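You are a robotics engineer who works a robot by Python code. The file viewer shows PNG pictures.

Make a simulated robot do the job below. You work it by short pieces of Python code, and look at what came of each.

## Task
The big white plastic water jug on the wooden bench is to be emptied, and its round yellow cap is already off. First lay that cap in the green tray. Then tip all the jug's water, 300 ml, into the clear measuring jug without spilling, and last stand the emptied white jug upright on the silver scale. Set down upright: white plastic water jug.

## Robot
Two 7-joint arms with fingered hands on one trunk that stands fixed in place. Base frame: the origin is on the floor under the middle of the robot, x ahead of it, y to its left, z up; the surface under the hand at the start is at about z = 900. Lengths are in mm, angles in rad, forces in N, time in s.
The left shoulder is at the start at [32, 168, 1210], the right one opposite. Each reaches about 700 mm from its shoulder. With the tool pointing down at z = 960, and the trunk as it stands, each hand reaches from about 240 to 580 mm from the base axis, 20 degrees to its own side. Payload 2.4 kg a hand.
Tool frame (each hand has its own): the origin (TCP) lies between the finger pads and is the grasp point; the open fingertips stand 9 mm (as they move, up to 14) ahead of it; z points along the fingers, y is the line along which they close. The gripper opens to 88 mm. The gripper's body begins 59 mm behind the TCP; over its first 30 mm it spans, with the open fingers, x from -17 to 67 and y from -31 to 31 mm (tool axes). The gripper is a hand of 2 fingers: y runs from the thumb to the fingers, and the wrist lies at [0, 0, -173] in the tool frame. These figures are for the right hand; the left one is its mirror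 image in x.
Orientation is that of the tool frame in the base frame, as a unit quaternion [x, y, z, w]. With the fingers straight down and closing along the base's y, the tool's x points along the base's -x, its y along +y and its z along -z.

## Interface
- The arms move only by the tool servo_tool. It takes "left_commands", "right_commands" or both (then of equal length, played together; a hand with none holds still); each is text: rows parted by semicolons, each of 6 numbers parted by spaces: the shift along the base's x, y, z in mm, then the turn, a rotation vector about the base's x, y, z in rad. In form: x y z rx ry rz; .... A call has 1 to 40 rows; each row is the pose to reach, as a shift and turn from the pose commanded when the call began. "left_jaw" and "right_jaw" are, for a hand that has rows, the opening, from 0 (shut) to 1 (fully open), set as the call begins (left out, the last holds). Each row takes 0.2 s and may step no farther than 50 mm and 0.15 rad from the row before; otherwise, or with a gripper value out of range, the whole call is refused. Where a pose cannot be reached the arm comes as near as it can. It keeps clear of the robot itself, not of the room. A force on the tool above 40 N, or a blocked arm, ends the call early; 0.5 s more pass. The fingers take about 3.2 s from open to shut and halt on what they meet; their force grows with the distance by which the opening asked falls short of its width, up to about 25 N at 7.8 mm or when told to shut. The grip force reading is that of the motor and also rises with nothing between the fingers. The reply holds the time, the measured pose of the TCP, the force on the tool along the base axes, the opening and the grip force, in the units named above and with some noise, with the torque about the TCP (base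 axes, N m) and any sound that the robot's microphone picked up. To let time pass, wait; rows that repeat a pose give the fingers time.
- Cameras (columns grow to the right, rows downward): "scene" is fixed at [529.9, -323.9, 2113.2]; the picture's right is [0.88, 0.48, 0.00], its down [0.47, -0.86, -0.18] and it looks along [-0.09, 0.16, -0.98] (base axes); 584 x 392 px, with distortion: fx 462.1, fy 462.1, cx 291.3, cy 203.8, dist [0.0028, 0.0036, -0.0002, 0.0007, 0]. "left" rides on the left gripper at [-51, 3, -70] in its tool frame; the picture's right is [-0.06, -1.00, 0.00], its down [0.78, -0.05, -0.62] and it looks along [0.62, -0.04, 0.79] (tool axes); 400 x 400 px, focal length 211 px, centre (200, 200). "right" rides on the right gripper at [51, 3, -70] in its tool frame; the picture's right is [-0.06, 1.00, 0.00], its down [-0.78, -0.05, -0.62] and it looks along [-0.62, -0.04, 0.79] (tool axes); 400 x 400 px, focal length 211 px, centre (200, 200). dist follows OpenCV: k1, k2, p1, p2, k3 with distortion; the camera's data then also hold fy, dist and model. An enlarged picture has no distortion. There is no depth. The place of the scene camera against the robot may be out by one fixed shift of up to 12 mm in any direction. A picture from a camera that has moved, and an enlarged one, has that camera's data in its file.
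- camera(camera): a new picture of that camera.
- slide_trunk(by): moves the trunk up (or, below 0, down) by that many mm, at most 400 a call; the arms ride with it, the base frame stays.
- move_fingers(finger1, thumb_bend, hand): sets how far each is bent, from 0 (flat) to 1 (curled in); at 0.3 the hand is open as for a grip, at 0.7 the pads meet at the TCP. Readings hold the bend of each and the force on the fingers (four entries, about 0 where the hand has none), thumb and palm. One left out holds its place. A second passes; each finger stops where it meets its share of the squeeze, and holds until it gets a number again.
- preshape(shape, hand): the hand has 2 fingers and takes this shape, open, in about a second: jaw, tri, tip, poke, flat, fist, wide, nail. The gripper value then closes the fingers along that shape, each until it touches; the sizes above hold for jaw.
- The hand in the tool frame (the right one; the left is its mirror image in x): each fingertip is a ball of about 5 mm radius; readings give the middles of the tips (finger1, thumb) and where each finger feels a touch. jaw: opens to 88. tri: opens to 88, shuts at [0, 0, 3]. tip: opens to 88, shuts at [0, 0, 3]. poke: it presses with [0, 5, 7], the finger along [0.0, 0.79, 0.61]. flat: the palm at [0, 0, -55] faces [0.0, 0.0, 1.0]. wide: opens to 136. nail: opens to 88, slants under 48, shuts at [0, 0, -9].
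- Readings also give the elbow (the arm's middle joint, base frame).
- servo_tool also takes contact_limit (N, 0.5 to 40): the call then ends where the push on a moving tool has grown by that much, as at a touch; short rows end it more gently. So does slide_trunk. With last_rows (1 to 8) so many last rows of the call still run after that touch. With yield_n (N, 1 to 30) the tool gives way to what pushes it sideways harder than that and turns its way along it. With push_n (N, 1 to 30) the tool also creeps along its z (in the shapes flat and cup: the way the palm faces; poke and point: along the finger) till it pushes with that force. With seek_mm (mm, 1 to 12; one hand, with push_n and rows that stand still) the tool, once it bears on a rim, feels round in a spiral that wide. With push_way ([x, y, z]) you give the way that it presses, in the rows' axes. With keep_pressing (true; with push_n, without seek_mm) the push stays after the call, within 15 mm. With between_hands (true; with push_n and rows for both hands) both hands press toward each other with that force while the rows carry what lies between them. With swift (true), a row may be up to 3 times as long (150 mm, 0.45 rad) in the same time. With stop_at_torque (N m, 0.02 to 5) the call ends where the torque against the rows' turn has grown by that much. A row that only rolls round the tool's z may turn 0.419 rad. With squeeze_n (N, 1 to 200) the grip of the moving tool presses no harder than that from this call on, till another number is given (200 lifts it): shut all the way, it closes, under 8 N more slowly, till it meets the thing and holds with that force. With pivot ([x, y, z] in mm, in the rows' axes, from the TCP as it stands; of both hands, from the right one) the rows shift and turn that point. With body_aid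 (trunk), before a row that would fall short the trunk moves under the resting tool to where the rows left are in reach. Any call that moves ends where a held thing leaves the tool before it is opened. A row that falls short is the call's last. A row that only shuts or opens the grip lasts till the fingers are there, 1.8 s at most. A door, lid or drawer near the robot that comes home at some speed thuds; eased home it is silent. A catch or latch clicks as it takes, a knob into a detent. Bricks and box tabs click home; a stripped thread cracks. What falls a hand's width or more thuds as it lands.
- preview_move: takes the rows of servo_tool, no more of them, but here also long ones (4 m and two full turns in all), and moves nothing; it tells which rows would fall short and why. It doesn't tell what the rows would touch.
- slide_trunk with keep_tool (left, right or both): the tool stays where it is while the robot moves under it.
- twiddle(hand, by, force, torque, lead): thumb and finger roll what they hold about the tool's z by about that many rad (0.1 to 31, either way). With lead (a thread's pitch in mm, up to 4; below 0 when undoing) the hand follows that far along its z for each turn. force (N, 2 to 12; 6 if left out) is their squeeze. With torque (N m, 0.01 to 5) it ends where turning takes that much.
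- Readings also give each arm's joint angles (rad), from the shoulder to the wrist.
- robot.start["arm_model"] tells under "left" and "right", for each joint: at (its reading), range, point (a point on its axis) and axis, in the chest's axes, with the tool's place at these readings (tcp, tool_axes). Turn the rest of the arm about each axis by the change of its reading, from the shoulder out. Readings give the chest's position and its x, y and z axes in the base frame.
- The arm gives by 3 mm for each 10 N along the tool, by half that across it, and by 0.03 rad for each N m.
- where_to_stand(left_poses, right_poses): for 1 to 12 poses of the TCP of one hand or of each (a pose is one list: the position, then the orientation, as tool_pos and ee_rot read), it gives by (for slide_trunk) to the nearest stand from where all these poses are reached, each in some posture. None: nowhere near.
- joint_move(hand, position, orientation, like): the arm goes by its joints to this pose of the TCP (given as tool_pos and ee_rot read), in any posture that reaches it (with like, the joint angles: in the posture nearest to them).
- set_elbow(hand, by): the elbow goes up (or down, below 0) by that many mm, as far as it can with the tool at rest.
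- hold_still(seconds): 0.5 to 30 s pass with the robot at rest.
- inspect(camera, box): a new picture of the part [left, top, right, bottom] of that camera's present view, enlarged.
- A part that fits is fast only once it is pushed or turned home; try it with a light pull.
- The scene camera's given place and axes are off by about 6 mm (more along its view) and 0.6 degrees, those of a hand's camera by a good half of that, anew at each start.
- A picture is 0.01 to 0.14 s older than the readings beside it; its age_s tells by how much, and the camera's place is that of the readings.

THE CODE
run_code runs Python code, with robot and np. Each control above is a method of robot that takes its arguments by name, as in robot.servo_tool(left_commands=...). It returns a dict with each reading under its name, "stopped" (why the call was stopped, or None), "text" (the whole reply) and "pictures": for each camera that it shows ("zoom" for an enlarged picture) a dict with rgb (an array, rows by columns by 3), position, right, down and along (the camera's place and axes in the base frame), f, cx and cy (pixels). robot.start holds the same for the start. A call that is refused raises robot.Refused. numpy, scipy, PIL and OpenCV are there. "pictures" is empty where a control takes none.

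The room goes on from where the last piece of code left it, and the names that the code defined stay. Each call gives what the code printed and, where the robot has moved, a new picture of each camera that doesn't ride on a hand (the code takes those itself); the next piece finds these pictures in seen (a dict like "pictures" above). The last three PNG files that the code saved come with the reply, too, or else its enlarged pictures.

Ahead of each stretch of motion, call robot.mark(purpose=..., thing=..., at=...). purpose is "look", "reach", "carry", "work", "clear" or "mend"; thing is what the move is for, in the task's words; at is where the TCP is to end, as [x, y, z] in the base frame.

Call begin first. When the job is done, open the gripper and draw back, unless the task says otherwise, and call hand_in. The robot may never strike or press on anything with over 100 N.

Request:
begin()

```text
The code runs in /workdir/runs/start0.
clock: 0.0
left_tool_pos: [345.1, 95.6, 1288.0]
left_ee_rot: [0.0, 1.0, 0.0, -0.001]
left_contact_force: [-0.2, 0.3, 0.2]
left_torque: [-0.01, 0.0, -0.03]
left_gripper_width: 87.8
left_grasp_force: 0.1
left_shape: jaw
left_bend: [0.3, 0.3]
left_finger forces: [0.0, 0.0, 0.1, 0.1, 0.0, 0.0]
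left_fingertips: [[0.2, 48.5, 2.6], [0.4, -50.5, 2.9]]
left_joint angles: [2.187, 0.567, -1.4, 1.58, -1.042, 2.009, -0.396]
left_elbow: [233.4, 290.8, 1343.7]
right_tool_pos: [352.7, -311.1, 1272.9]
right_ee_rot: [0.0, 1.0, -0.001, -0.001]
right_contact_force: [-0.2, -0.6, -0.2]
right_torque: [-0.03, 0.01, -0.02]
right_gripper_width: 87.8
right_grasp_force: 0.1
right_shape: jaw
right_bend: [0.3, 0.3]
right_finger forces: [0.1, 0.0, 0.1, 0.1, 0.1, 0.0]
right_fingertips: [[-0.4, 49.1, 3.9], [-0.1, -49.5, 2.6]]
right_joint angles: [2.515, 1.028, -1.943, 1.484, -1.154, 2.014, 2.035]
right_elbow: [141.8, -384.4, 1329.0]
trunk travel left (down, up): [-439.0, 411.0]
chest position: [15.5, -0.3, 1209.5]
chest axes: [[0.9987, 0.0, -0.0514], [0.0, 1.0, 0.0008], [0.0514, -0.0008, 0.9987]]
at 0 s; pictures: scene
```

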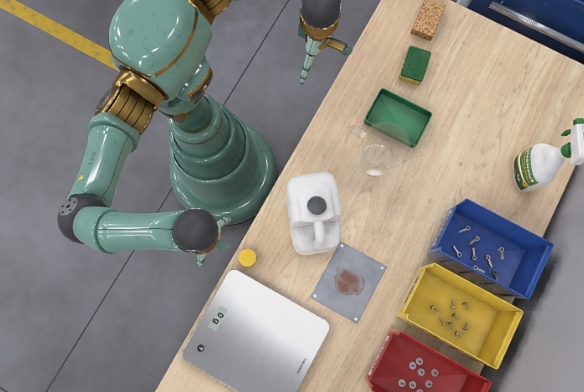

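```python
from PIL import Image
import json
def save(p,name,scale=1):
    im=Image.fromarray(np.asarray(p['rgb']).astype(np.uint8))
    if scale!=1: im=im.resize((int(im.width*scale),int(im.height*scale)),Image.LANCZOS)
    im.save(name)
print(robot.start.keys())
print(robot.start['arm_model'])
sc=robot.start['pictures']['scene']
print({k:v for k,v in sc.items() if k!='rgb'})
z1=robot.inspect(camera='scene',box=[260,150,380,270])
print(z1['text'])
Z1=z1['pictures']['zoom']; print({k:v for k,v in Z1.items() if k!='rgb'},Z1['rgb'].shape)
save(Z1,'z1.png')
L0=robot.camera(camera='left')['pictures']['left']; save(L0,'l0.png',2)
R0=robot.camera(camera='right')['pictures']['right']; save(R0,'r0.png',2)
```

```text
dict_keys(['stopped', 'text', 'clock', 'left_tool_pos', 'left_ee_rot', 'left_contact_force', 'left_torque', 'left_gripper_width', 'left_grasp_force', 'left_shape', 'left_bend', 'left_finger forces', 'left_fingertips', 'left_joint angles', 'left_elbow', 'right_tool_pos', 'right_ee_rot', 'right_contact_force', 'right_torque', 'right_gripper_width', 'right_grasp_force', 'right_shape', 'right_bend', 'right_finger forces', 'right_fingertips', 'right_joint angles', 'right_elbow', 'trunk travel left (down, up)', 'chest position', 'chest axes', 'pictures', 'arm_model'])
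{'left': {'at': [2.1876, 0.56758, -1.3994, 1.579, -1.04266, 2.00957, -0.39532], 'range': [[-1.15192, 2.96706], [-0.40143, 2.56563], [-2.56563, 2.56563], [0.03491, 2.51327], [-2.86234, 2.86234], [-2.00713, 2.00713], [-3.00197, 3.00197]], 'point': [[16.2, 104.7, 0.2], [16.2, 168.8, 0.1], [71.9, 212.4, 39.8], [210.9, 291.4, 144.8], [255.9, 239.3, 193.7], [311.3, 97.6, 268.9], [314.2, 97.5, 214.0]], 'axis': [[0.0, -1.0, 0.0008], [-0.581, 0.0006, 0.8139], [-0.6863, -0.5379, -0.4895], [0.6471, -0.1444, -0.7486], [-0.3263, 0.835, -0.4431], [0.9212, 0.3859, 0.0488], [-0.0531, 0.0005, 0.9986]], 'slides': [False, False, False, False, False, False, False], 'tcp': [320.5, 97.5, 96.1], 'tool_axes': [[-0.9986, -0.0008, -0.0531], [-0.0008, 1.0, -0.0005], [0.0531, -0.0005, -0.9986]]}, 'right': {'at': [2.51484, 1.0287, -1.9422, 1.48405, -1.15384, 2.01341, 2.03453], 'range': [[-1.15192, 2.96706], [-0.40143, 2.56563], [-2.56563, 2.56563], [0.03491, 2.51327], [-2.86234, 2.86234], [-2.00713, 2.00713], [-3.00197, 3.00197]], 'point': [[16.2, -102.8, 0.3], [16.2, -166.9, 0.4], [40.6, -236.4, 34.4], [118.6, -385.2, 125.8], [187.6, -377.5, 173.8], [320.7, -308.7, 253.6], [323.6, -308.8, 198.7]], 'axis': [[0.0, -1.0, 0.0008], [0.8118, -0.0005, -0.584], [0.3013, -0.8563, 0.4195], [-0.5748, 0.1879, 0.7964], [0.784, 0.4051, 0.4703], [-0.4469, 0.8942, -0.0251], [0.0534, -0.0013, -0.9986]], 'slides': [False, False, False, False, False, False, False], 'tcp': [329.9, -308.9, 80.8], 'tool_axes': [[-0.9986, -0.0003, -0.0534], [-0.0002, 1.0, -0.0013], [0.0534, -0.0013, -0.9986]]}}
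{'position': array([ 529.9, -323.9, 2113.2]), 'right': array([0.8782, 0.4784, 0.    ]), 'down': array([ 0.4706, -0.8639, -0.1797]), 'along': array([-0.086 ,  0.1578, -0.9837]), 'f': 462.1, 'cx': 291.3, 'cy': 203.8, 'fy': 462.1, 'dist': array([ 0.0028,  0.0036, -0.0002,  0.0007,  0.    ]), 'model': 'radial', 'age_s': 0.021}
3.26 times; it has an f, cx and cy of its own
{'position': array([ 529.9, -323.9, 2113.2]), 'right': array([0.8782, 0.4784, 0.    ]), 'down': array([ 0.4706, -0.8639, -0.1797]), 'along': array([-0.086 ,  0.1578, -0.9837]), 'f': 1507.7, 'cx': 198.4, 'cy': 175.3, 'age_s': 0.021} (391, 584, 3)
at 0 s; pictures: z1.png, l0.png, r0.png
```

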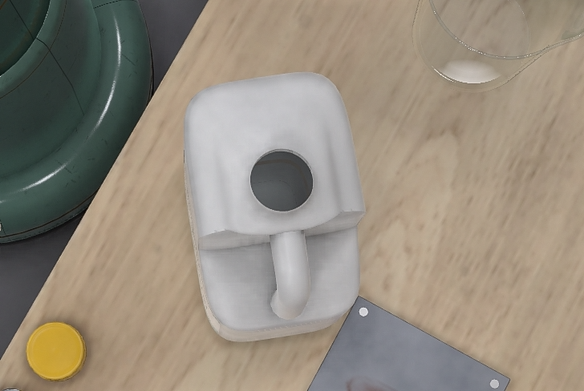

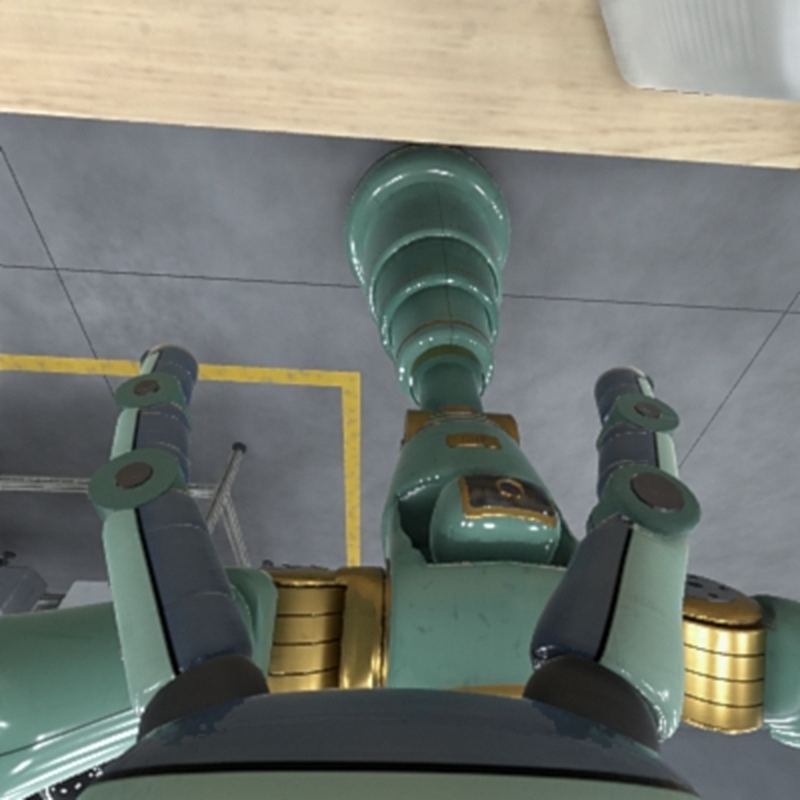

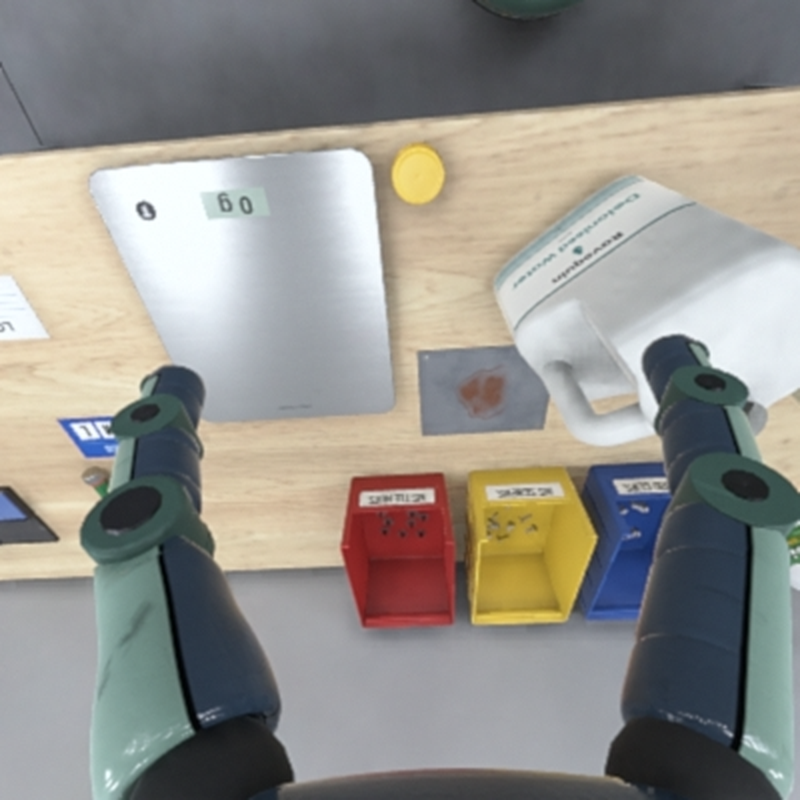

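```python
def ray(p,u,v):
    fy=p.get('fy',p['f'])
    d=np.array(p['along'])+np.array(p['right'])*(u-p['cx'])/p['f']+np.array(p['down'])*(v-p['cy'])/fy
    return np.array(p['position'],float),d/np.linalg.norm(d)
def atz(p,u,v,z):
    o,d=ray(p,u,v); return o+d*(z-o[2])/d[2]
def proj(p,X):
    X=np.asarray(X,float)-p['position']; fy=p.get('fy',p['f'])
    a=X@p['along']
    return np.stack([p['cx']+p['f']*(X@p['right'])/a,p['cy']+fy*(X@p['down'])/a],-1)
def tri(*obs):
    A=np.zeros((3,3));b=np.zeros(3)
    for p,u,v in obs:
        o,d=ray(p,u,v);M=np.eye(3)-np.outer(d,d);A+=M;b+=M@o
    X=np.linalg.solve(A,b)
    return X,[float(np.linalg.norm(np.cross(X-ray(p,u,v)[0],ray(p,u,v)[1]))) for p,u,v in obs]
def zoom(cam,box,name,scale=1):
    z=robot.inspect(camera=cam,box=box)['pictures']['zoom']; save(z,name,scale); return z
np.set_printoptions(precision=2,suppress=True)
Z2=zoom('scene',[330,80,460,185],'z2.png',2)
Z3=zoom('scene',[275,168,355,260],'z3.png',2)
RZ=zoom('right',[230,70,400,240],'rz.png',2)
print({k:v for k,v in R0.items() if k!='rgb'})
print({k:v for k,v in L0.items() if k!='rgb'})
print(tri((Z1,55,350),(R0,209,87)))
```

```text
{'position': array([ 301.3, -307.7, 1342.5]), 'right': array([0.06, 1.  , 0.  ]), 'down': array([ 0.78, -0.05,  0.62]), 'along': array([ 0.62, -0.04, -0.79]), 'f': 211.2, 'cx': 200.0, 'cy': 200.0, 'age_s': 0.022}
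{'position': array([ 396.1,   99.2, 1358. ]), 'right': array([ 0.06, -1.  ,  0.  ]), 'down': array([-0.78, -0.05,  0.62]), 'along': array([-0.62, -0.04, -0.78]), 'f': 211.2, 'cx': 200.0, 'cy': 200.0, 'age_s': 0.023}
(array([ 386.99, -301.38,  868.71]), [7.419350190343523, 7.419350190343441])
at 0 s; pictures: z2.png, z3.png, rz.png
```

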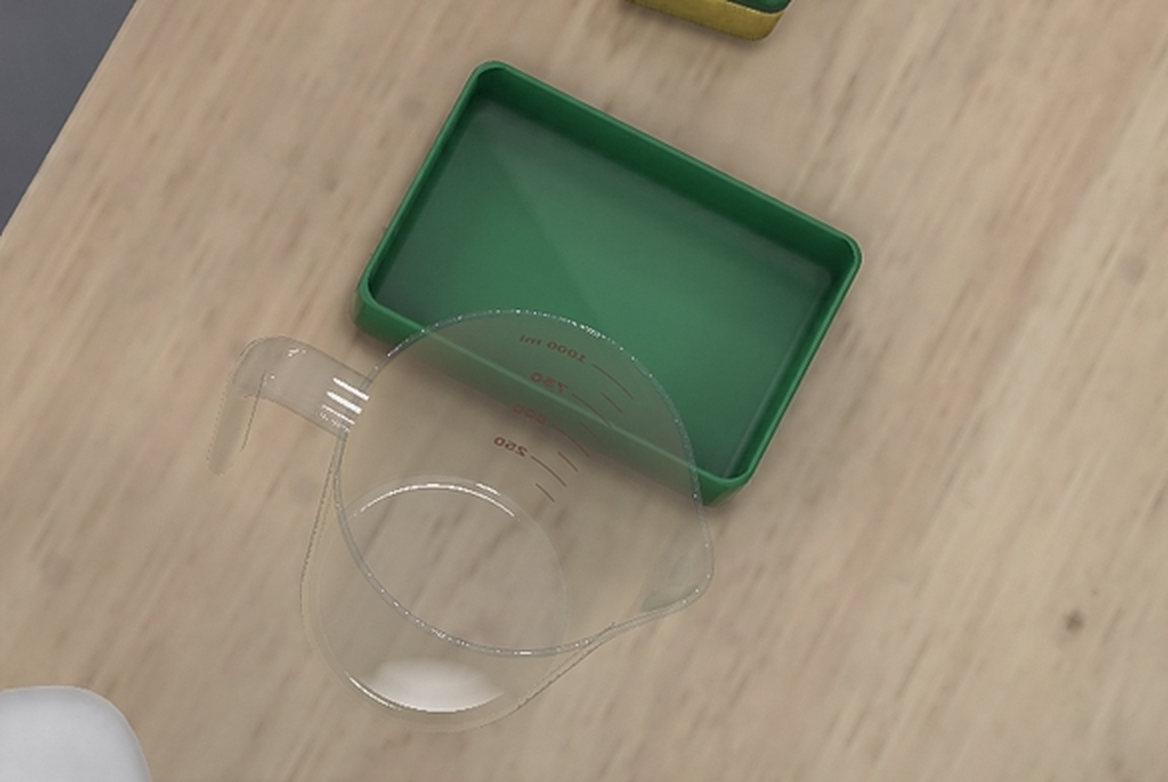

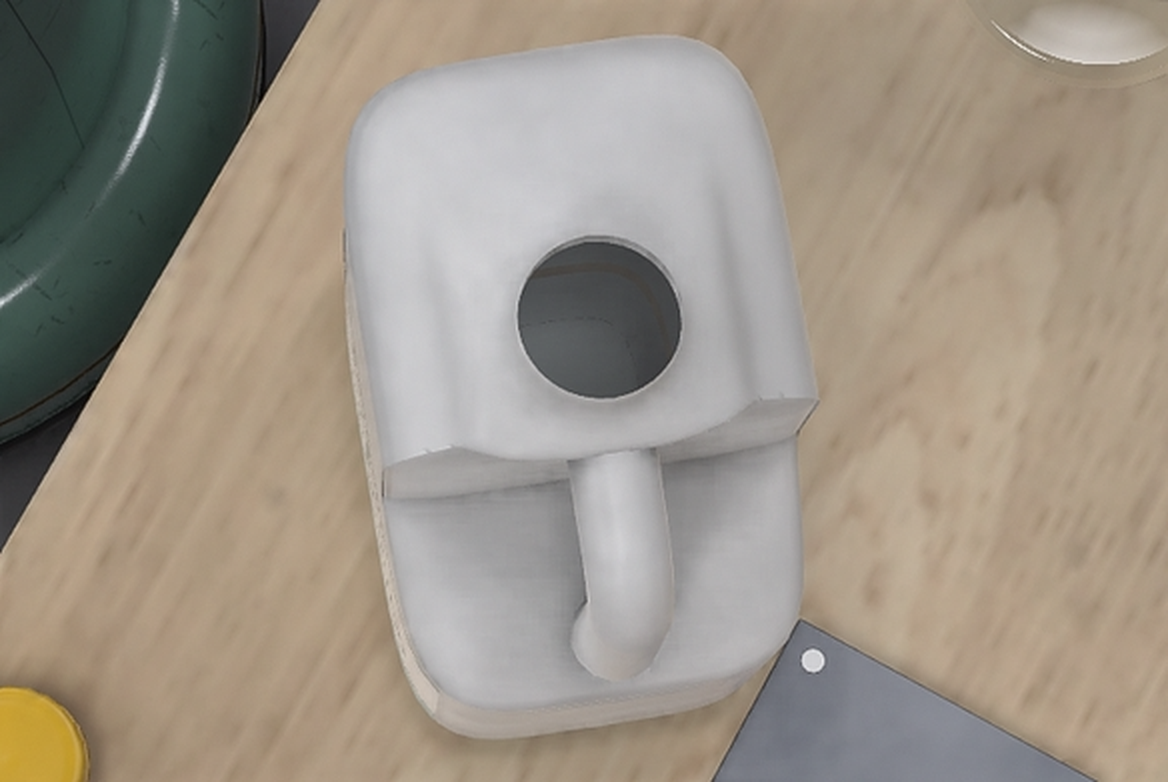

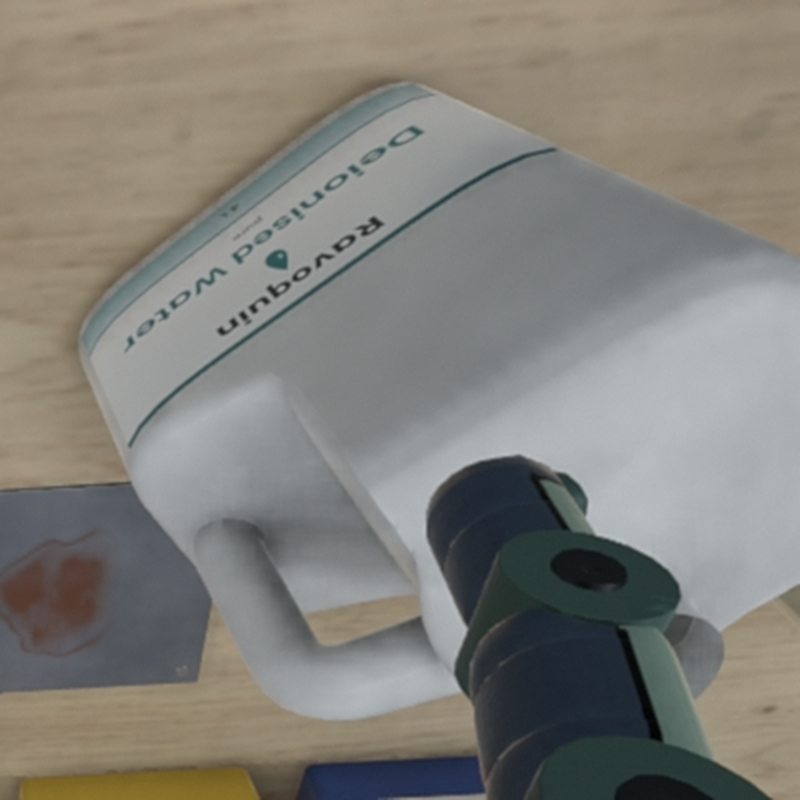

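```python
RZ2=zoom('right',[160,50,260,150],'rz2.png',2)
RZ3=zoom('right',[190,145,290,245],'rz3.png',2)
Z4=zoom('scene',[225,225,400,345],'z4.png',2)
for z in (RZ2,RZ3,Z4): print({k:v for k,v in z.items() if k!='rgb'},z['rgb'].shape)
```

```text
{'position': array([ 301.3, -307.7, 1342.5]), 'right': array([0.06, 1.  , 0.  ]), 'down': array([ 0.78, -0.05,  0.62]), 'along': array([ 0.62, -0.04, -0.79]), 'f': 845.0, 'cx': 160.0, 'cy': 600.0, 'age_s': 0.022} (400, 400, 3)
{'position': array([ 301.3, -307.7, 1342.5]), 'right': array([0.06, 1.  , 0.  ]), 'down': array([ 0.78, -0.05,  0.62]), 'along': array([ 0.62, -0.04, -0.79]), 'f': 845.0, 'cx': 40.0, 'cy': 220.0, 'age_s': 0.022} (400, 400, 3)
{'position': array([ 529.9, -323.9, 2113.2]), 'right': array([0.88, 0.48, 0.  ]), 'down': array([ 0.47, -0.86, -0.18]), 'along': array([-0.09,  0.16, -0.98]), 'f': 1507.7, 'cx': 222.9, 'cy': -69.4, 'age_s': 0.021} (391, 584, 3)
at 0 s; pictures: rz2.png, rz3.png, z4.png
```

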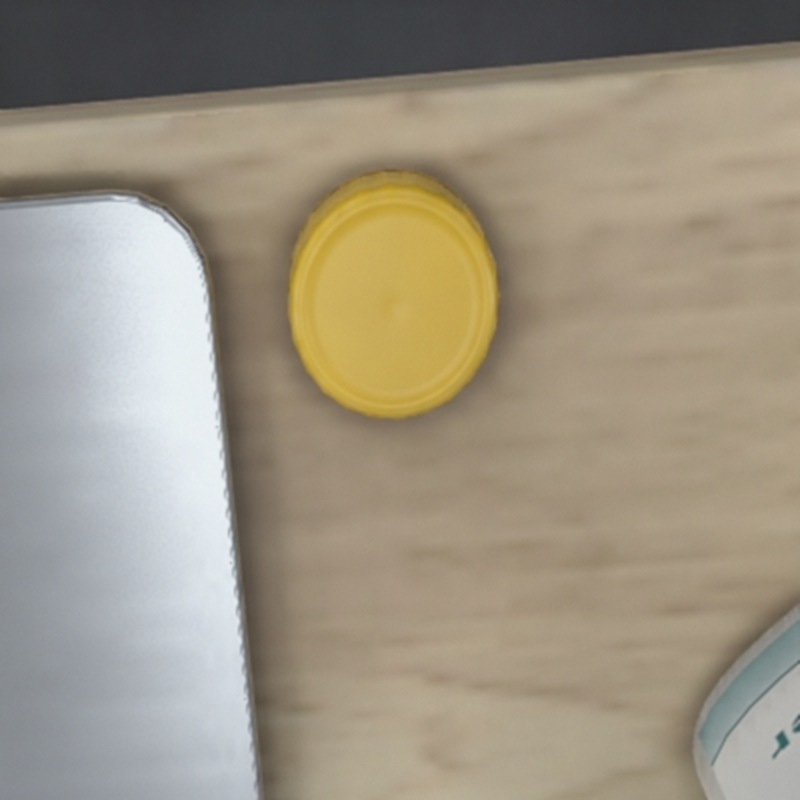

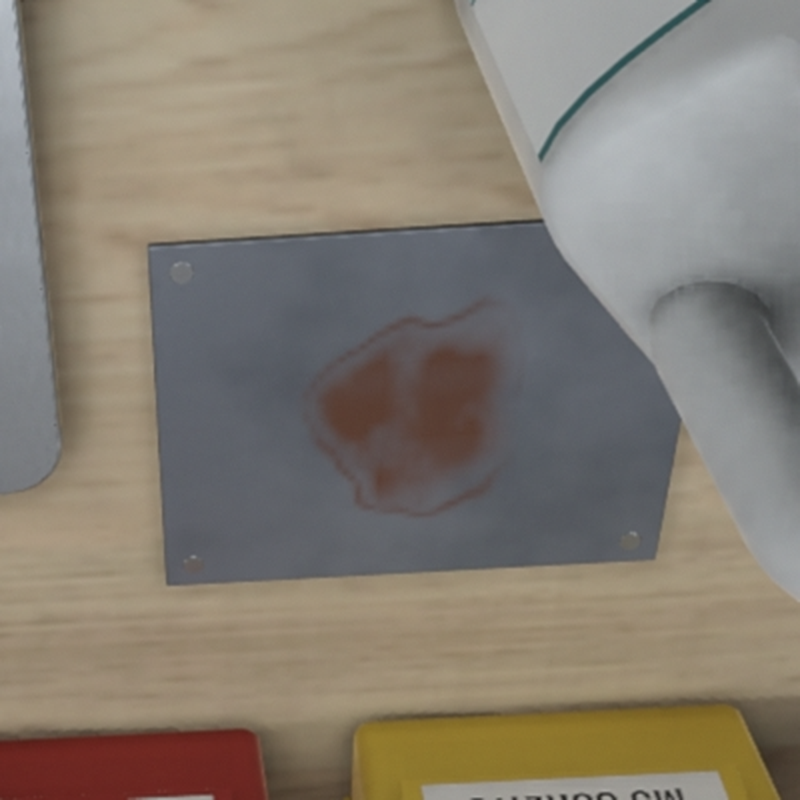

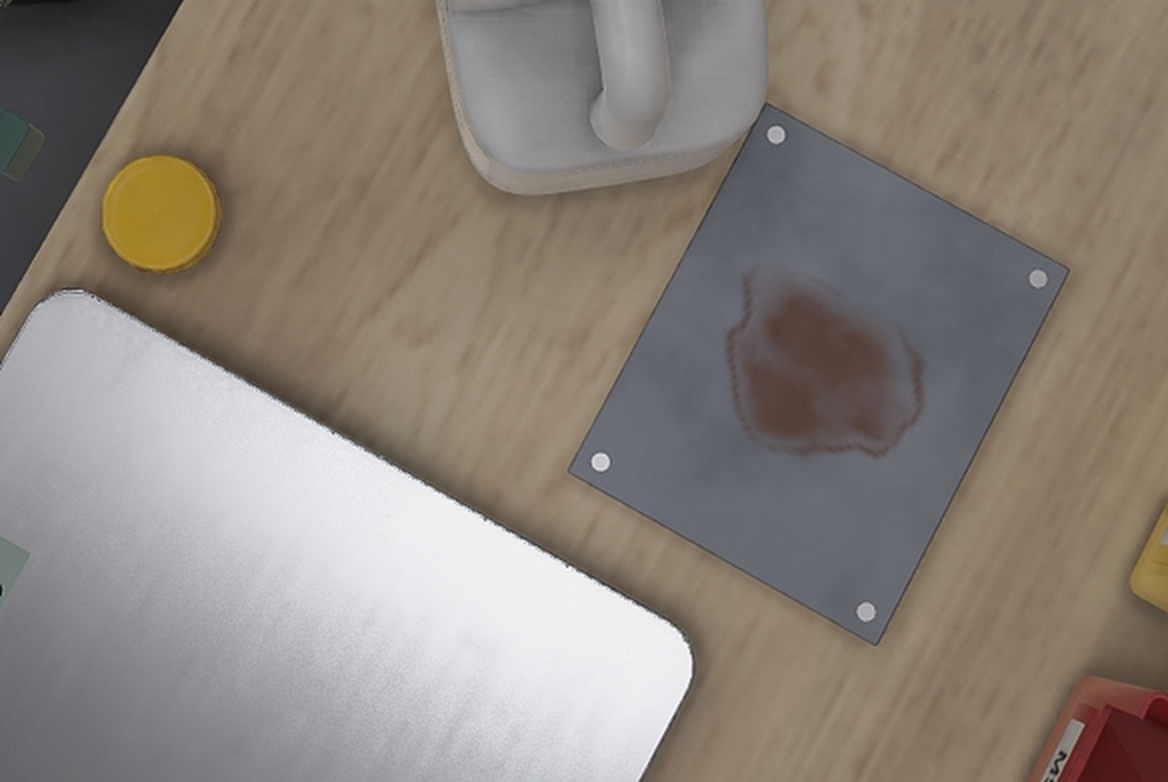

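```python
h=lambda u,v:(u/2,v/2)
pairs=[((600,462),(181,272)),((866,611),(193,564)),((1038,279),(630,540)),((569,470),(149,245)),((877,645),(167,585)),((1069,270),(655,559))]
for a,b in pairs:
    print(atz(Z4,*h(*a),902),atz(RZ3,*h(*b),902),tri((Z4,*h(*a)),(RZ3,*h(*b))))
for z in (915,920):
  print('cap',atz(Z4,*h(159,212),z),atz(RZ2,*h(393,303),z))
  print(atz(RZ2,*h(289,303),z),atz(RZ2,*h(497,297),z),atz(RZ2,*h(393,417),z),atz(RZ2,*h(393,186),z),atz(RZ2,*h(393,170),900))
print('edge',atz(RZ2,*h(0,124),900),atz(RZ2,*h(800,57),900),atz(Z4,*h(183,0),900),atz(Z4,*h(0,315),900), atz(L0,0,56,900),atz(L0,400,84,900),atz(Z2,*h(135,0),900))
print('scale',[atz(R0,*h(*q),920) for q in [(90,172),(368,150),(395,412),(205,421)]])
print('scale',[atz(sc,*q,920) for q in [(232,267),(332,322),(182,357),(297,390)]])
```

```text
[ 592.48 -311.86  902.  ] [ 584.03 -293.07  902.  ] (array([ 592.78, -302.18,  888.88]), [9.55094249951319, 9.550942499513205])
[ 710.57 -312.53  902.  ] [ 705.8  -291.78  902.  ] (array([ 711.  , -302.04,  896.69]), [10.453817815854421, 10.453817815854363])
[ 712.04 -165.32  902.  ] [ 704.05 -139.6   902.  ] (array([ 708.17, -152.33,  901.01]), [13.425951667268857, 13.425951667268743])
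[ 583.21 -320.42  902.  ] [ 573.72 -302.56  902.  ] (array([ 583.78, -311.37,  885.95]), [9.005649177537604, 9.005649177537359])
[ 720.21 -321.95  902.  ] [ 715.33 -301.22  902.  ] (array([ 720.95, -311.54,  896.22]), [10.408452022980336, 10.40845202298036])
[ 721.3  -156.23  902.  ] [ 713.62 -129.56  902.  ] (array([ 717.02, -143.05,  902.03]), [13.81257308551622, 13.81257308551613])
cap [ 393.   -309.83  915.  ] [ 379.74 -295.14  915.  ]
[ 378.29 -318.71  915.  ] [ 379.97 -271.57  915.  ] [ 403.88 -295.97  915.  ] [ 356.78 -294.35  915.  ] [ 355.61 -293.78  900.  ]
cap [ 393.57 -309.89  920.  ] [ 378.82 -295.29  920.  ]
[ 377.39 -318.59  920.  ] [ 379.05 -271.99  920.  ] [ 402.68 -296.11  920.  ] [ 356.13 -294.51  920.  ] [ 355.61 -293.78  900.  ]
edge [ 341.48 -380.54  900.  ] [ 339.9  -204.67  900.  ] [ 357.61 -230.53  900.  ] [ 355.84 -375.44  900.  ] [340.99 455.49 900.  ] [ 342.51 -290.66  900.  ] [361.83 238.85 900.  ]
scale [array([ 357.78, -587.58,  920.  ]), array([ 356.03, -338.15,  920.  ]), array([ 653.1, -335. ,  920. ]), array([ 652.83, -587.11,  920.  ])]
scale [array([ 370.93, -349.63,  920.  ]), array([ 659.37, -348.28,  920.  ]), array([ 372.41, -600.41,  920.  ]), array([ 659.22, -532.24,  920.  ])]
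at 0 s; pictures: none, as the robot has not moved
```

```python
RZ4=zoom('right',[40,60,150,170],'rz4.png',2)
Z5=zoom('scene',[170,290,270,370],'z5.png',2)
LZ=zoom('left',[280,0,400,120],'lz.png',2)
```

```text
at 0 s; pictures: rz4.png, z5.png, lz.png
```

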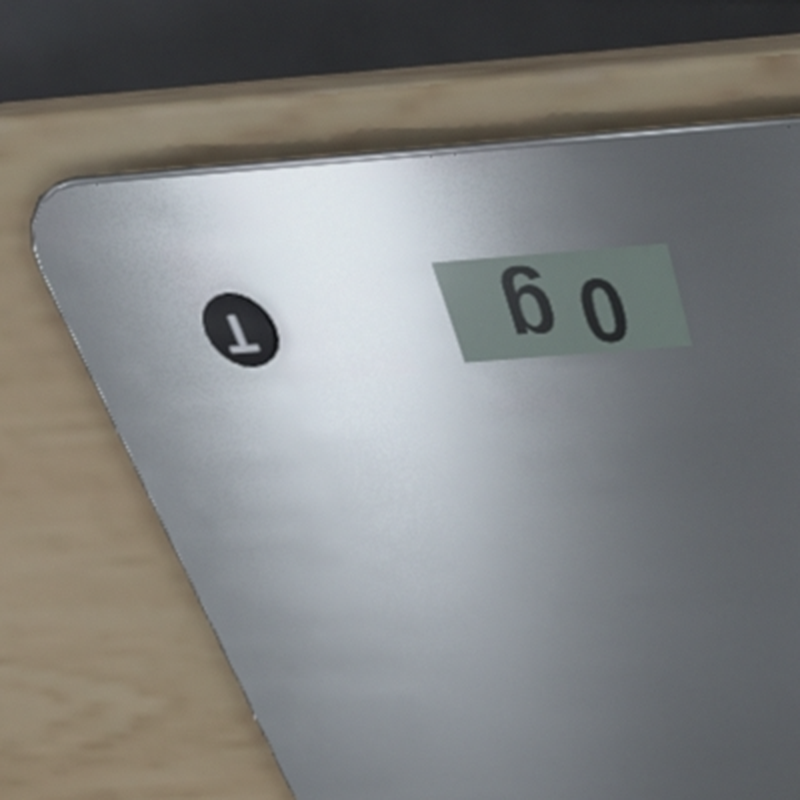

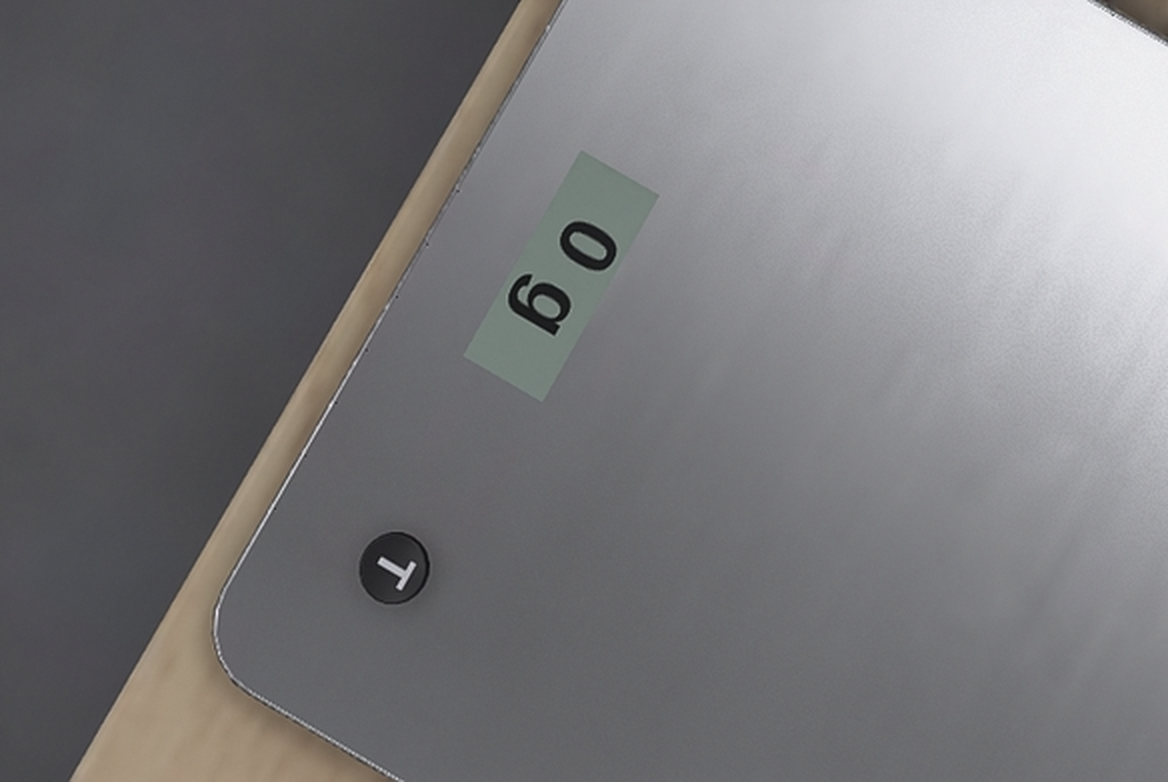

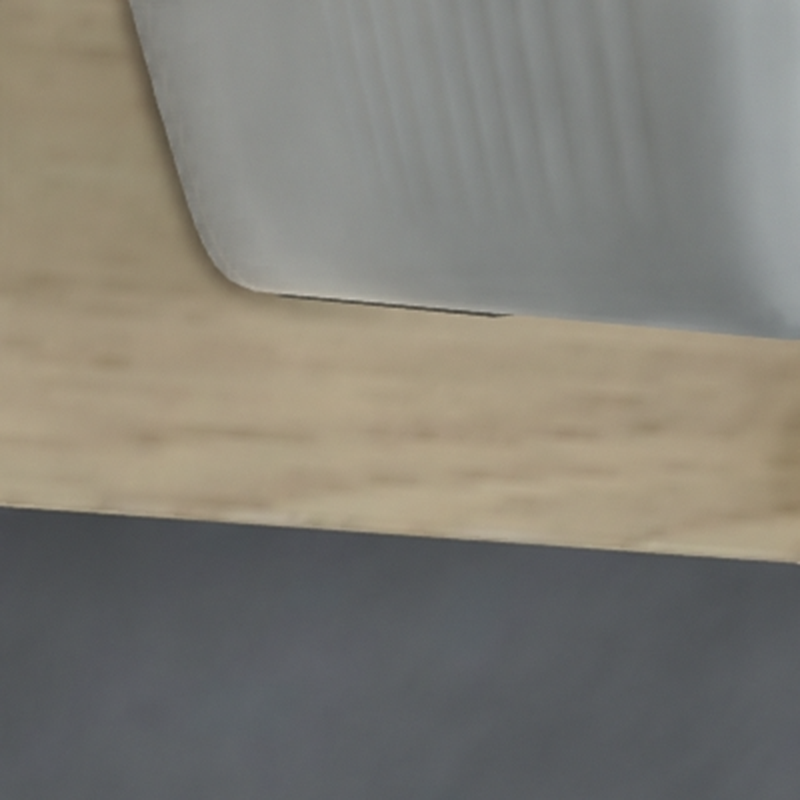

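```python
RZ5=zoom('right',[320,160,400,240],'rz5.png',2)
RZ6=zoom('right',[165,200,325,360],'rz6.png',2)
Z6=zoom('scene',[350,190,584,392],'z6.png',2)
```

```text
at 0 s; pictures: rz5.png, rz6.png, z6.png
```

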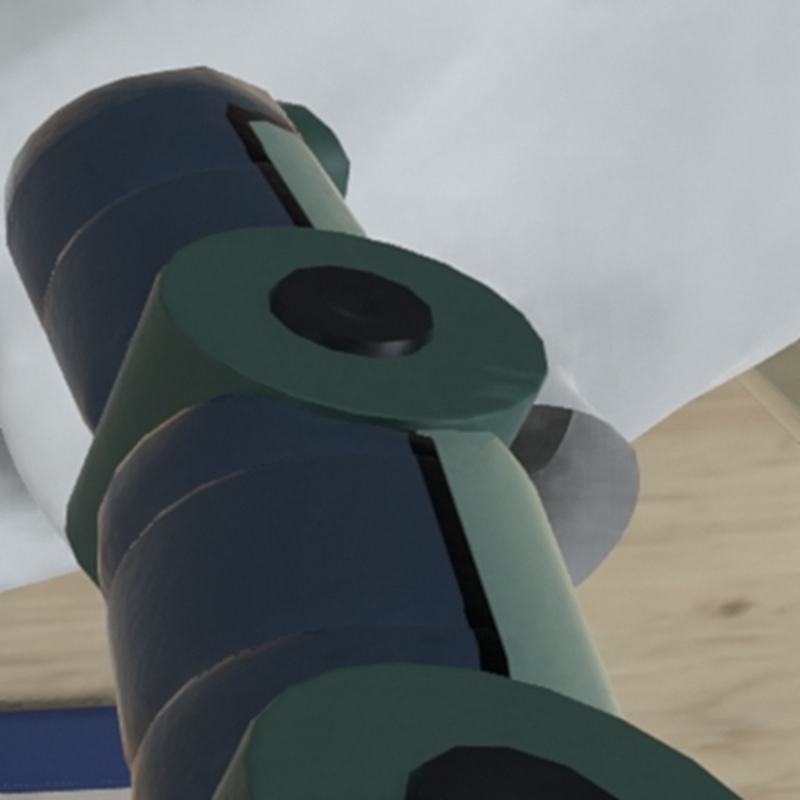

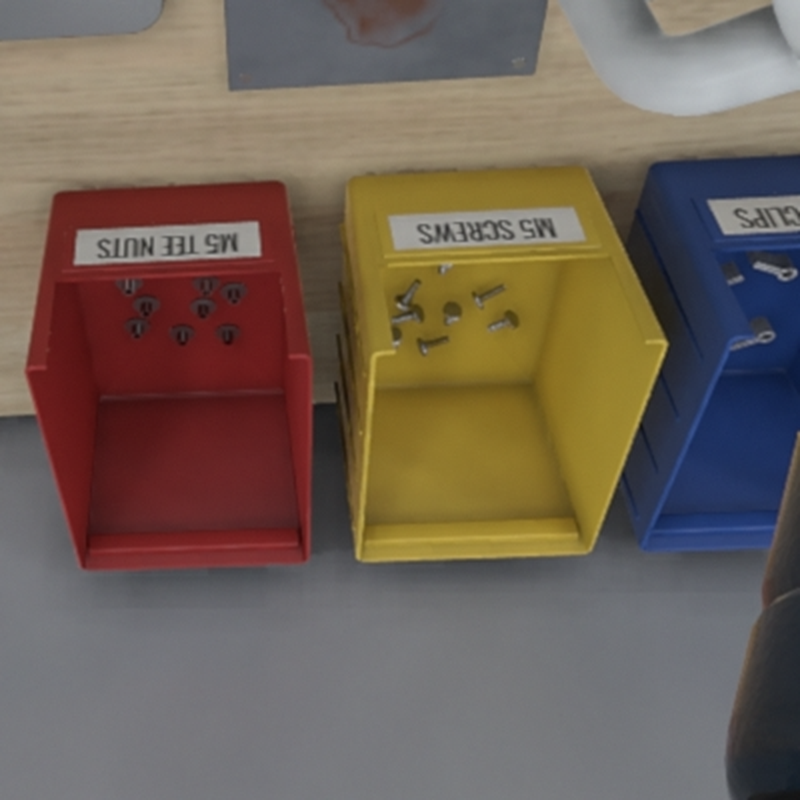

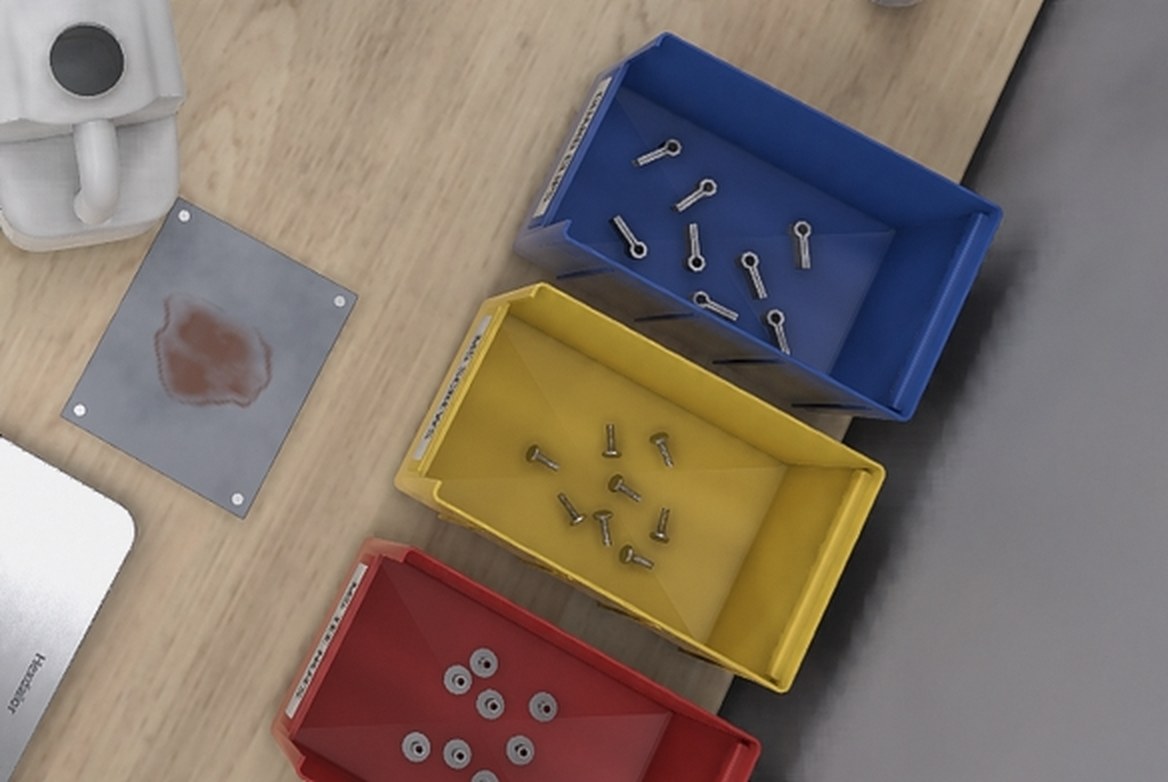

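```python
from scipy.spatial.transform import Rotation as Rot, Slerp
from scipy.optimize import least_squares
CAL={'scene':np.zeros(6),'right':np.zeros(6),'left':np.zeros(6)}
def cor(p,cam,c=None):
    c=CAL[cam] if c is None else c
    B=np.stack([p['right'],p['down'],p['along']],1)
    B2=B@Rot.from_rotvec(c[3:]).as_matrix()
    q=dict(p); q['position']=np.array(p['position'])+B@c[:3]
    q['right'],q['down'],q['along']=B2.T
    return q
S,Rr,Ll='scene','right','left'
# tracks: (zgroup, [(pic,cam,u2,v2)...])
tracks=[]
for a,b in pairs: tracks.append(('plate',[(Z4,S,*a),(RZ3,Rr,*b)]))
tracks+= [(None,[(Z4,S,159,212),(RZ2,Rr,393,303)]),
 ('scale',[(Z5,S,582,150),(RZ4,Rr,667,243)]),('scale',[(Z5,S,659,196),(RZ4,Rr,692,345)]),
 ('scale',[(Z5,S,543,402),(RZ4,Rr,465,362)]),('scale',[(Z5,S,464,356),(RZ4,Rr,431,263)]),
 (None,[(Z5,S,394,568),(RZ4,Rr,241,330)]),
 ('bin',[(Z6,S,886,469),(RZ6,Rr,592,553)]),('bin',[(Z6,S,785,694),(RZ6,Rr,356,562)]),
 ('bin',[(Z6,S,543,282),(RZ6,Rr,667,343)]),('bin',[(Z6,S,433,498),(RZ6,Rr,371,353)]),
 ('bin',[(Z6,S,906,421),(RZ6,Rr,640,551)]),('bin',[(Z6,S,411,546),(RZ6,Rr,312,356)]),('bin',[(Z6,S,762,741),(RZ6,Rr,310,563)]),
 (None,[(Z3,S,385,497),(RZ,Rr,277,375)]),
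]
edge=[(RZ2,Rr,0,124),(RZ2,Rr,800,57),(Z4,S,183,0),(Z4,S,0,315),(Z2,S,135,0),(Z5,S,70,782),(LZ,Ll,0,506),(LZ,Ll,800,564),(L0,Ll,0,112)]
def bundle(tracks,zt_prior=(900,2)):
    groups=sorted({g for g,_ in tracks if g and g not in('plate','table')})
    X0=np.array([tri(*[(cor(p,c),u/2,v/2) for p,c,u,v in o])[0] for g,o in tracks])
    g0=[np.mean([X0[i,2] for i,(g,_) in enumerate(tracks) if g==G]) for G in groups]
    x0=np.r_[CAL[S],CAL[Rr],CAL[Ll],900,341,0,g0,X0.ravel()]
    n0=21+len(groups)
    def res(x):
        C={S:x[:6],Rr:x[6:12],Ll:x[12:18]}; zt=x[18]; gz=dict(zip(groups,x[21:n0])); gz['plate']=zt+2; gz['table']=zt
        X=x[n0:].reshape(-1,3); r=[]
        for (g,o),P in zip(tracks,X):
            for p,c,u,v in o:
                r+=list((proj(cor(p,c,C[c]),P)-[u/2,v/2])/p['f']/(0.0006 if c==S else 0.002))
            if g: r.append((P[2]-gz[g])/0.7)
        for p,c,u,v in edge:
            P=atz(cor(p,c,C[c]),u/2,v/2,zt); r.append((P[0]-x[19]-x[20]*P[1])/1.2)
        r+=list(x[:3]/9)+list(x[3:6]/0.008)+list(x[6:9]/2.5)+list(x[9:12]/0.005)+list(x[12:15]/2.5)+list(x[15:18]/0.005)+[(zt-zt_prior[0])/zt_prior[1],x[20]/0.02]
        return np.array(r)
    s=least_squares(res,x0,loss='soft_l1',x_scale='jac')
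    x=s.x; CAL[S],CAL[Rr],CAL[Ll]=x[:6],x[6:12],x[12:18]
    print('cost',s.cost,len(s.fun),'maxres',np.abs(s.fun).max())
    for k in CAL: print(k,CAL[k][:3],np.degrees(CAL[k][3:]))
    print('zt',x[18:21],dict(zip(groups,x[21:n0])))
    return x[n0:].reshape(-1,3)
print(bundle(tracks))
```

```text
cost 7.724016007712495 126 maxres 1.9808517877596934
scene [ -3.87 -13.66 -17.83] [ 0.37 -0.14 -0.62]
right [-0.2  -0.15  3.71] [ 0.25 -0.42  0.3 ]
left [-0.04  0.61  0.37] [-0.08  0.03 -0.07]
zt [900.62 340.2   -0.  ] {'bin': np.float64(1024.2216082252257), 'scale': np.float64(919.5202553907533)}
[[ 580.76 -297.05  902.69]
 [ 700.59 -296.53  902.69]
 [ 700.43 -146.77  902.61]
 [ 571.23 -306.02  902.57]
 [ 710.4  -305.97  902.62]
 [ 709.74 -137.32  902.64]
 [ 378.51 -297.39  920.45]
 [ 378.04 -437.49  919.49]
 [ 401.9  -437.62  919.52]
 [ 402.06 -497.39  919.51]
 [ 378.26 -497.54  919.56]
 [ 390.06 -551.37  920.91]
 [1016.05  -91.81 1024.21]
 [1016.74 -240.07 1024.31]
 [ 786.46  -92.02 1024.22]
 [ 785.25 -240.81 1024.16]
 [1015.14  -60.13 1024.19]
 [ 786.24 -271.92 1024.12]
 [1015.9  -270.53 1024.33]
 [ 447.95 -184.46 1043.  ]]
at 0 s; pictures: none, as the robot has not moved
```

```python
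def A(p,c,u,v,z): return atz(cor(p,c),u/2,v/2,z)
def T(*o): return tri(*[(cor(p,c),u/2,v/2) for p,c,u,v in o])
def onplane(p,c,u,v,P0,n):
    o,d=ray(cor(p,c),u/2,v/2); return o+d*((P0-o)@n)/(d@n)
a=A(Z3,S,385,497,1043);b=A(Z3,S,798,433,1043);print('notch',a,b,np.linalg.norm(a-b),np.degrees(np.arctan2(*(b-a)[[1,0]])))
print('bottom side',[A(RZ,Rr,*q,903) for q in [(110,287),(355,98)]])
print('bottom front',[A(LZ,Ll,*q,903) for q in [(130,0),(195,230)]])
p1,p2=[A(RZ,Rr,*q,1020) for q in [(190,382),(480,180)]]; print('label',p1,p2,np.degrees(np.arctan2(*(p2-p1)[[1,0]])))
ang=np.arctan2(*(p2-p1)[[1,0]])
F=np.array([np.cos(ang),np.sin(ang),0]); N=np.array([-F[1],F[0],0]); P0=(a+b)/2
print(F,N,P0)
def J(P): return np.array([(P-P0)@F,(P-P0)@N,P[2]])
for nm,q in dict(hb_l=(195,540),hb_r=(263,535),hb_c=(229,537),in_corner=(318,646),out1=(262,685),out2=(300,714),out3=(345,719),top_out=(455,695),top_in=(420,617)).items():
    print(nm,J(onplane(RZ,Rr,*q,P0,N)))
print('mouth front',J(onplane(RZ5,Rr,625,440,P0,N)))
for z in (1160,1170,1180,1190):
    print(z,[J(A(Z3,S,*q,z)) for q in [(600,317),(517,317),(683,317),(588,236)]])
for nm,q,z in [('front',(540,47),1120),('left',(347,170),1120),('right',(775,150),1120),('rear',(620,695),1035),('rearbot',(620,722),905),('hend',(625,680),1110),('htopL',(568,460),1140),('htopR',(657,450),1140),('ntopL',(385,468),1115),('ntopR',(817,401),1115),('ntopc',(610,452),1155)]:
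    print(nm,J(A(Z3,S,*q,z)))
print('front bot',[J(A(LZ,Ll,*q,903)) for q in [(130,0),(195,230)]])
print('tray',[A(Z2,S,*q,930) for q in [(483,57),(868,245),(742,492),(352,295)]], A(Z2,S,355,328,900),A(Z2,S,712,505,900))
print('mj base',[A(Z2,S,*q,902) for q in [(302,600),(567,603),(435,476),(435,731),(435,603)]])
for z in (1040,1050,1060,1070): print('mj rim',[A(Z2,S,*q,z) for q in [(335,480),(695,480),(520,311),(520,655),(515,483)]])
```

```text
notch [ 447.78 -184.21 1043.  ] [ 540.  -111.9 1043. ] 117.18958436688433 38.09710645082452
bottom side [array([ 468.73, -208.18,  903.  ]), array([ 399.03, -117.7 ,  903.  ])]
bottom front [array([444.73, -54.29, 903.  ]), array([404.01, -85.96, 903.  ])]
label [ 459.79 -204.55 1020.  ] [ 399.05 -125.43 1020.  ] 127.51543167159359
[-0.61  0.79  0.  ] [-0.79 -0.61  0.  ] [ 493.89 -148.05 1043.  ]
hb_l [ -56.37    0.   1017.15]
hb_r [ -34.     -0.   1035.97]
hb_c [ -44.75   -0.   1026.61]
in_corner [ -36.31   -0.   1097.23]
out1 [ -56.93    0.   1100.57]
out2 [ -50.44   -0.   1118.51]
out3 [ -39.75   -0.   1127.99]
top_out [ -11.73   -0.   1137.67]
top_in [  -7.47    0.   1106.57]
mouth front [  43.48    0.   1154.58]
1160 [array([  20.69,    0.83, 1160.  ]), array([  23.7,   21.5, 1160. ]), array([  17.67,  -19.84, 1160.  ]), array([  41.69,    0.62, 1160.  ])]
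1170 [array([  18.93,    1.65, 1170.  ]), array([  21.91,   22.11, 1170.  ]), array([  15.94,  -18.8 , 1170.  ]), array([  39.71,    1.44, 1170.  ])]
1180 [array([  17.16,    2.47, 1180.  ]), array([  20.12,   22.72, 1180.  ]), array([  14.21,  -17.77, 1180.  ]), array([  37.74,    2.26, 1180.  ])]
1190 [array([  15.4,    3.3, 1190. ]), array([  18.33,   23.33, 1190.  ]), array([  12.48,  -16.74, 1190.  ]), array([  35.76,    3.09, 1190.  ])]
front [ 102.06    2.04 1120.  ]
left [  76.35   57.51 1120.  ]
right [  65.39  -55.12 1120.  ]
rear [ -64.06    1.61 1035.  ]
rearbot [-62.11  -6.45 905.  ]
hend [ -66.32    5.13 1110.  ]
htopL [ -11.27   13.   1140.  ]
htopR [ -12.     -9.87 1140.  ]
ntopL [  -2.94   58.95 1115.  ]
ntopR [  -1.74  -55.71 1115.  ]
ntopc [ -12.89    3.27 1155.  ]
front bot [array([104.31, -18.11, 903.  ]), array([103.99,  33.48, 903.  ])]
tray [array([467.97, 290.99, 930.  ]), array([625.87, 294.29, 930.  ]), array([627.51, 186.31, 930.  ]), array([468.62, 184.09, 930.  ])] [474.34 185.5  900.  ] [622.63 188.86 900.  ]
mj base [array([506.31,  81.11, 902.  ]), array([592.47, 127.97, 902.  ]), array([527.31, 147.74, 902.  ]), array([572.18,  60.78, 902.  ]), array([549.82, 104.12, 902.  ])]
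mj rim [array([ 498.42,   78.29, 1040.  ]), array([ 602.41,  136.44, 1040.  ]), array([ 525.07,  160.69, 1040.  ]), array([ 579.07,   54.84, 1040.  ]), array([ 550.89,  106.44, 1040.  ])]
mj rim [array([ 498.63,   74.68, 1050.  ]), array([ 601.67,  132.29, 1050.  ]), array([ 525.04,  156.32, 1050.  ]), array([ 578.54,   51.44, 1050.  ]), array([ 550.62,  102.57, 1050.  ])]
mj rim [array([ 498.84,   71.07, 1060.  ]), array([ 600.93,  128.15, 1060.  ]), array([ 525.01,  151.96, 1060.  ]), array([ 578.02,   48.04, 1060.  ]), array([ 550.35,   98.7 , 1060.  ])]
mj rim [array([ 499.05,   67.45, 1070.  ]), array([ 600.19,  124.  , 1070.  ]), array([ 524.97,  147.59, 1070.  ]), array([ 577.49,   44.64, 1070.  ]), array([ 550.08,   94.83, 1070.  ])]
at 0 s; pictures: none, as the robot has not moved
```

```python
AM=robot.start['arm_model']
def fk(side,q,st):
    m=AM[side]; R=np.eye(3); t=np.zeros(3); pts=[]
    for i in range(7):
        p=np.array(m['point'][i]); a=np.array(m['axis'][i]); a=a/np.linalg.norm(a)
        pts.append(R@p+t)
        Ri=Rot.from_rotvec(a*(q[i]-m['at'][i])).as_matrix()
        t=R@(p-Ri@p)+t; R=R@Ri
    C=np.array(st['chest axes']).T; c=np.array(st['chest position'])
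    return C@(R@np.array(m['tcp'])+t)+c, C@R@np.array(m['tool_axes']).T, np.array([C@p+c for p in pts])
st=robot.start
for s in('left','right'):
    p,Rm,pts=fk(s,st[s+'_joint angles'],st); print(p,'\n',pts,np.linalg.norm(pts[3]-pts[1]),np.linalg.norm(pts[5]-pts[3]))
# finger joints in tool frame
Rt=Rot.from_quat(st['right_ee_rot']); pt=np.array(st['right_tool_pos'])
for nm,q,x in [('dist',(710,383),7),('mid',(745,485),8),('tdist',(145,413),7),('tmid',(127,512),8)]:
    print(nm,Rt.inv().apply(onplane(R0,Rr,*q,pt+Rt.apply([x,0,0]),Rt.apply([1,0,0]))-pt))
DOWN=Rot.from_quat([0,1,0,0])
def Ltilt(yaw,tilt): return Rot.from_euler('z',yaw,degrees=True)*Rot.from_euler('y',-tilt,degrees=True)*DOWN
CAP=np.array([378.5,-297.4,911]); TRAY=np.array([545,241,914.])
for tilt in (0,15,20,25,30,35,40):
    r=robot.where_to_stand(left_poses=[list(CAP)+list(Ltilt(-53,tilt).as_quat()),list(TRAY)+list(Ltilt(0,tilt).as_quat())])
    print(tilt,r['text'])
```

```text
[ 340.38   96.82 1288.64] 
 [[  31.69  104.4  1208.95]
 [  31.68  168.5  1208.9 ]
 [  89.4   212.03 1245.7 ]
 [ 233.72  290.84 1343.41]
 [ 281.16  238.59 1389.78]
 [ 340.27   96.68 1461.69]
 [ 340.28   96.65 1406.71]] 271.8042216555148 251.08206263244602
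[ 349.1  -309.25 1272.94] 
 [[  31.69 -103.1  1208.88]
 [  31.7  -167.2  1208.93]
 [  57.84 -236.7  1241.62]
 [ 140.5  -385.49 1328.85]
 [ 211.9  -377.79 1373.21]
 [ 348.96 -308.99 1445.99]
 [ 348.98 -309.11 1391.01]] 271.7883237845151 251.0591872986834
dist [  7.    49.13 -12.4 ]
mid [  8.    40.88 -33.53]
tdist [  7.   -42.86 -11.99]
tmid [  8.   -34.33 -33.33]
0 by: None
15 by: None
20 by: None
25 by: None
30 by: None
35 by: None
40 by: -200.0
at 0 s; pictures: scene
```

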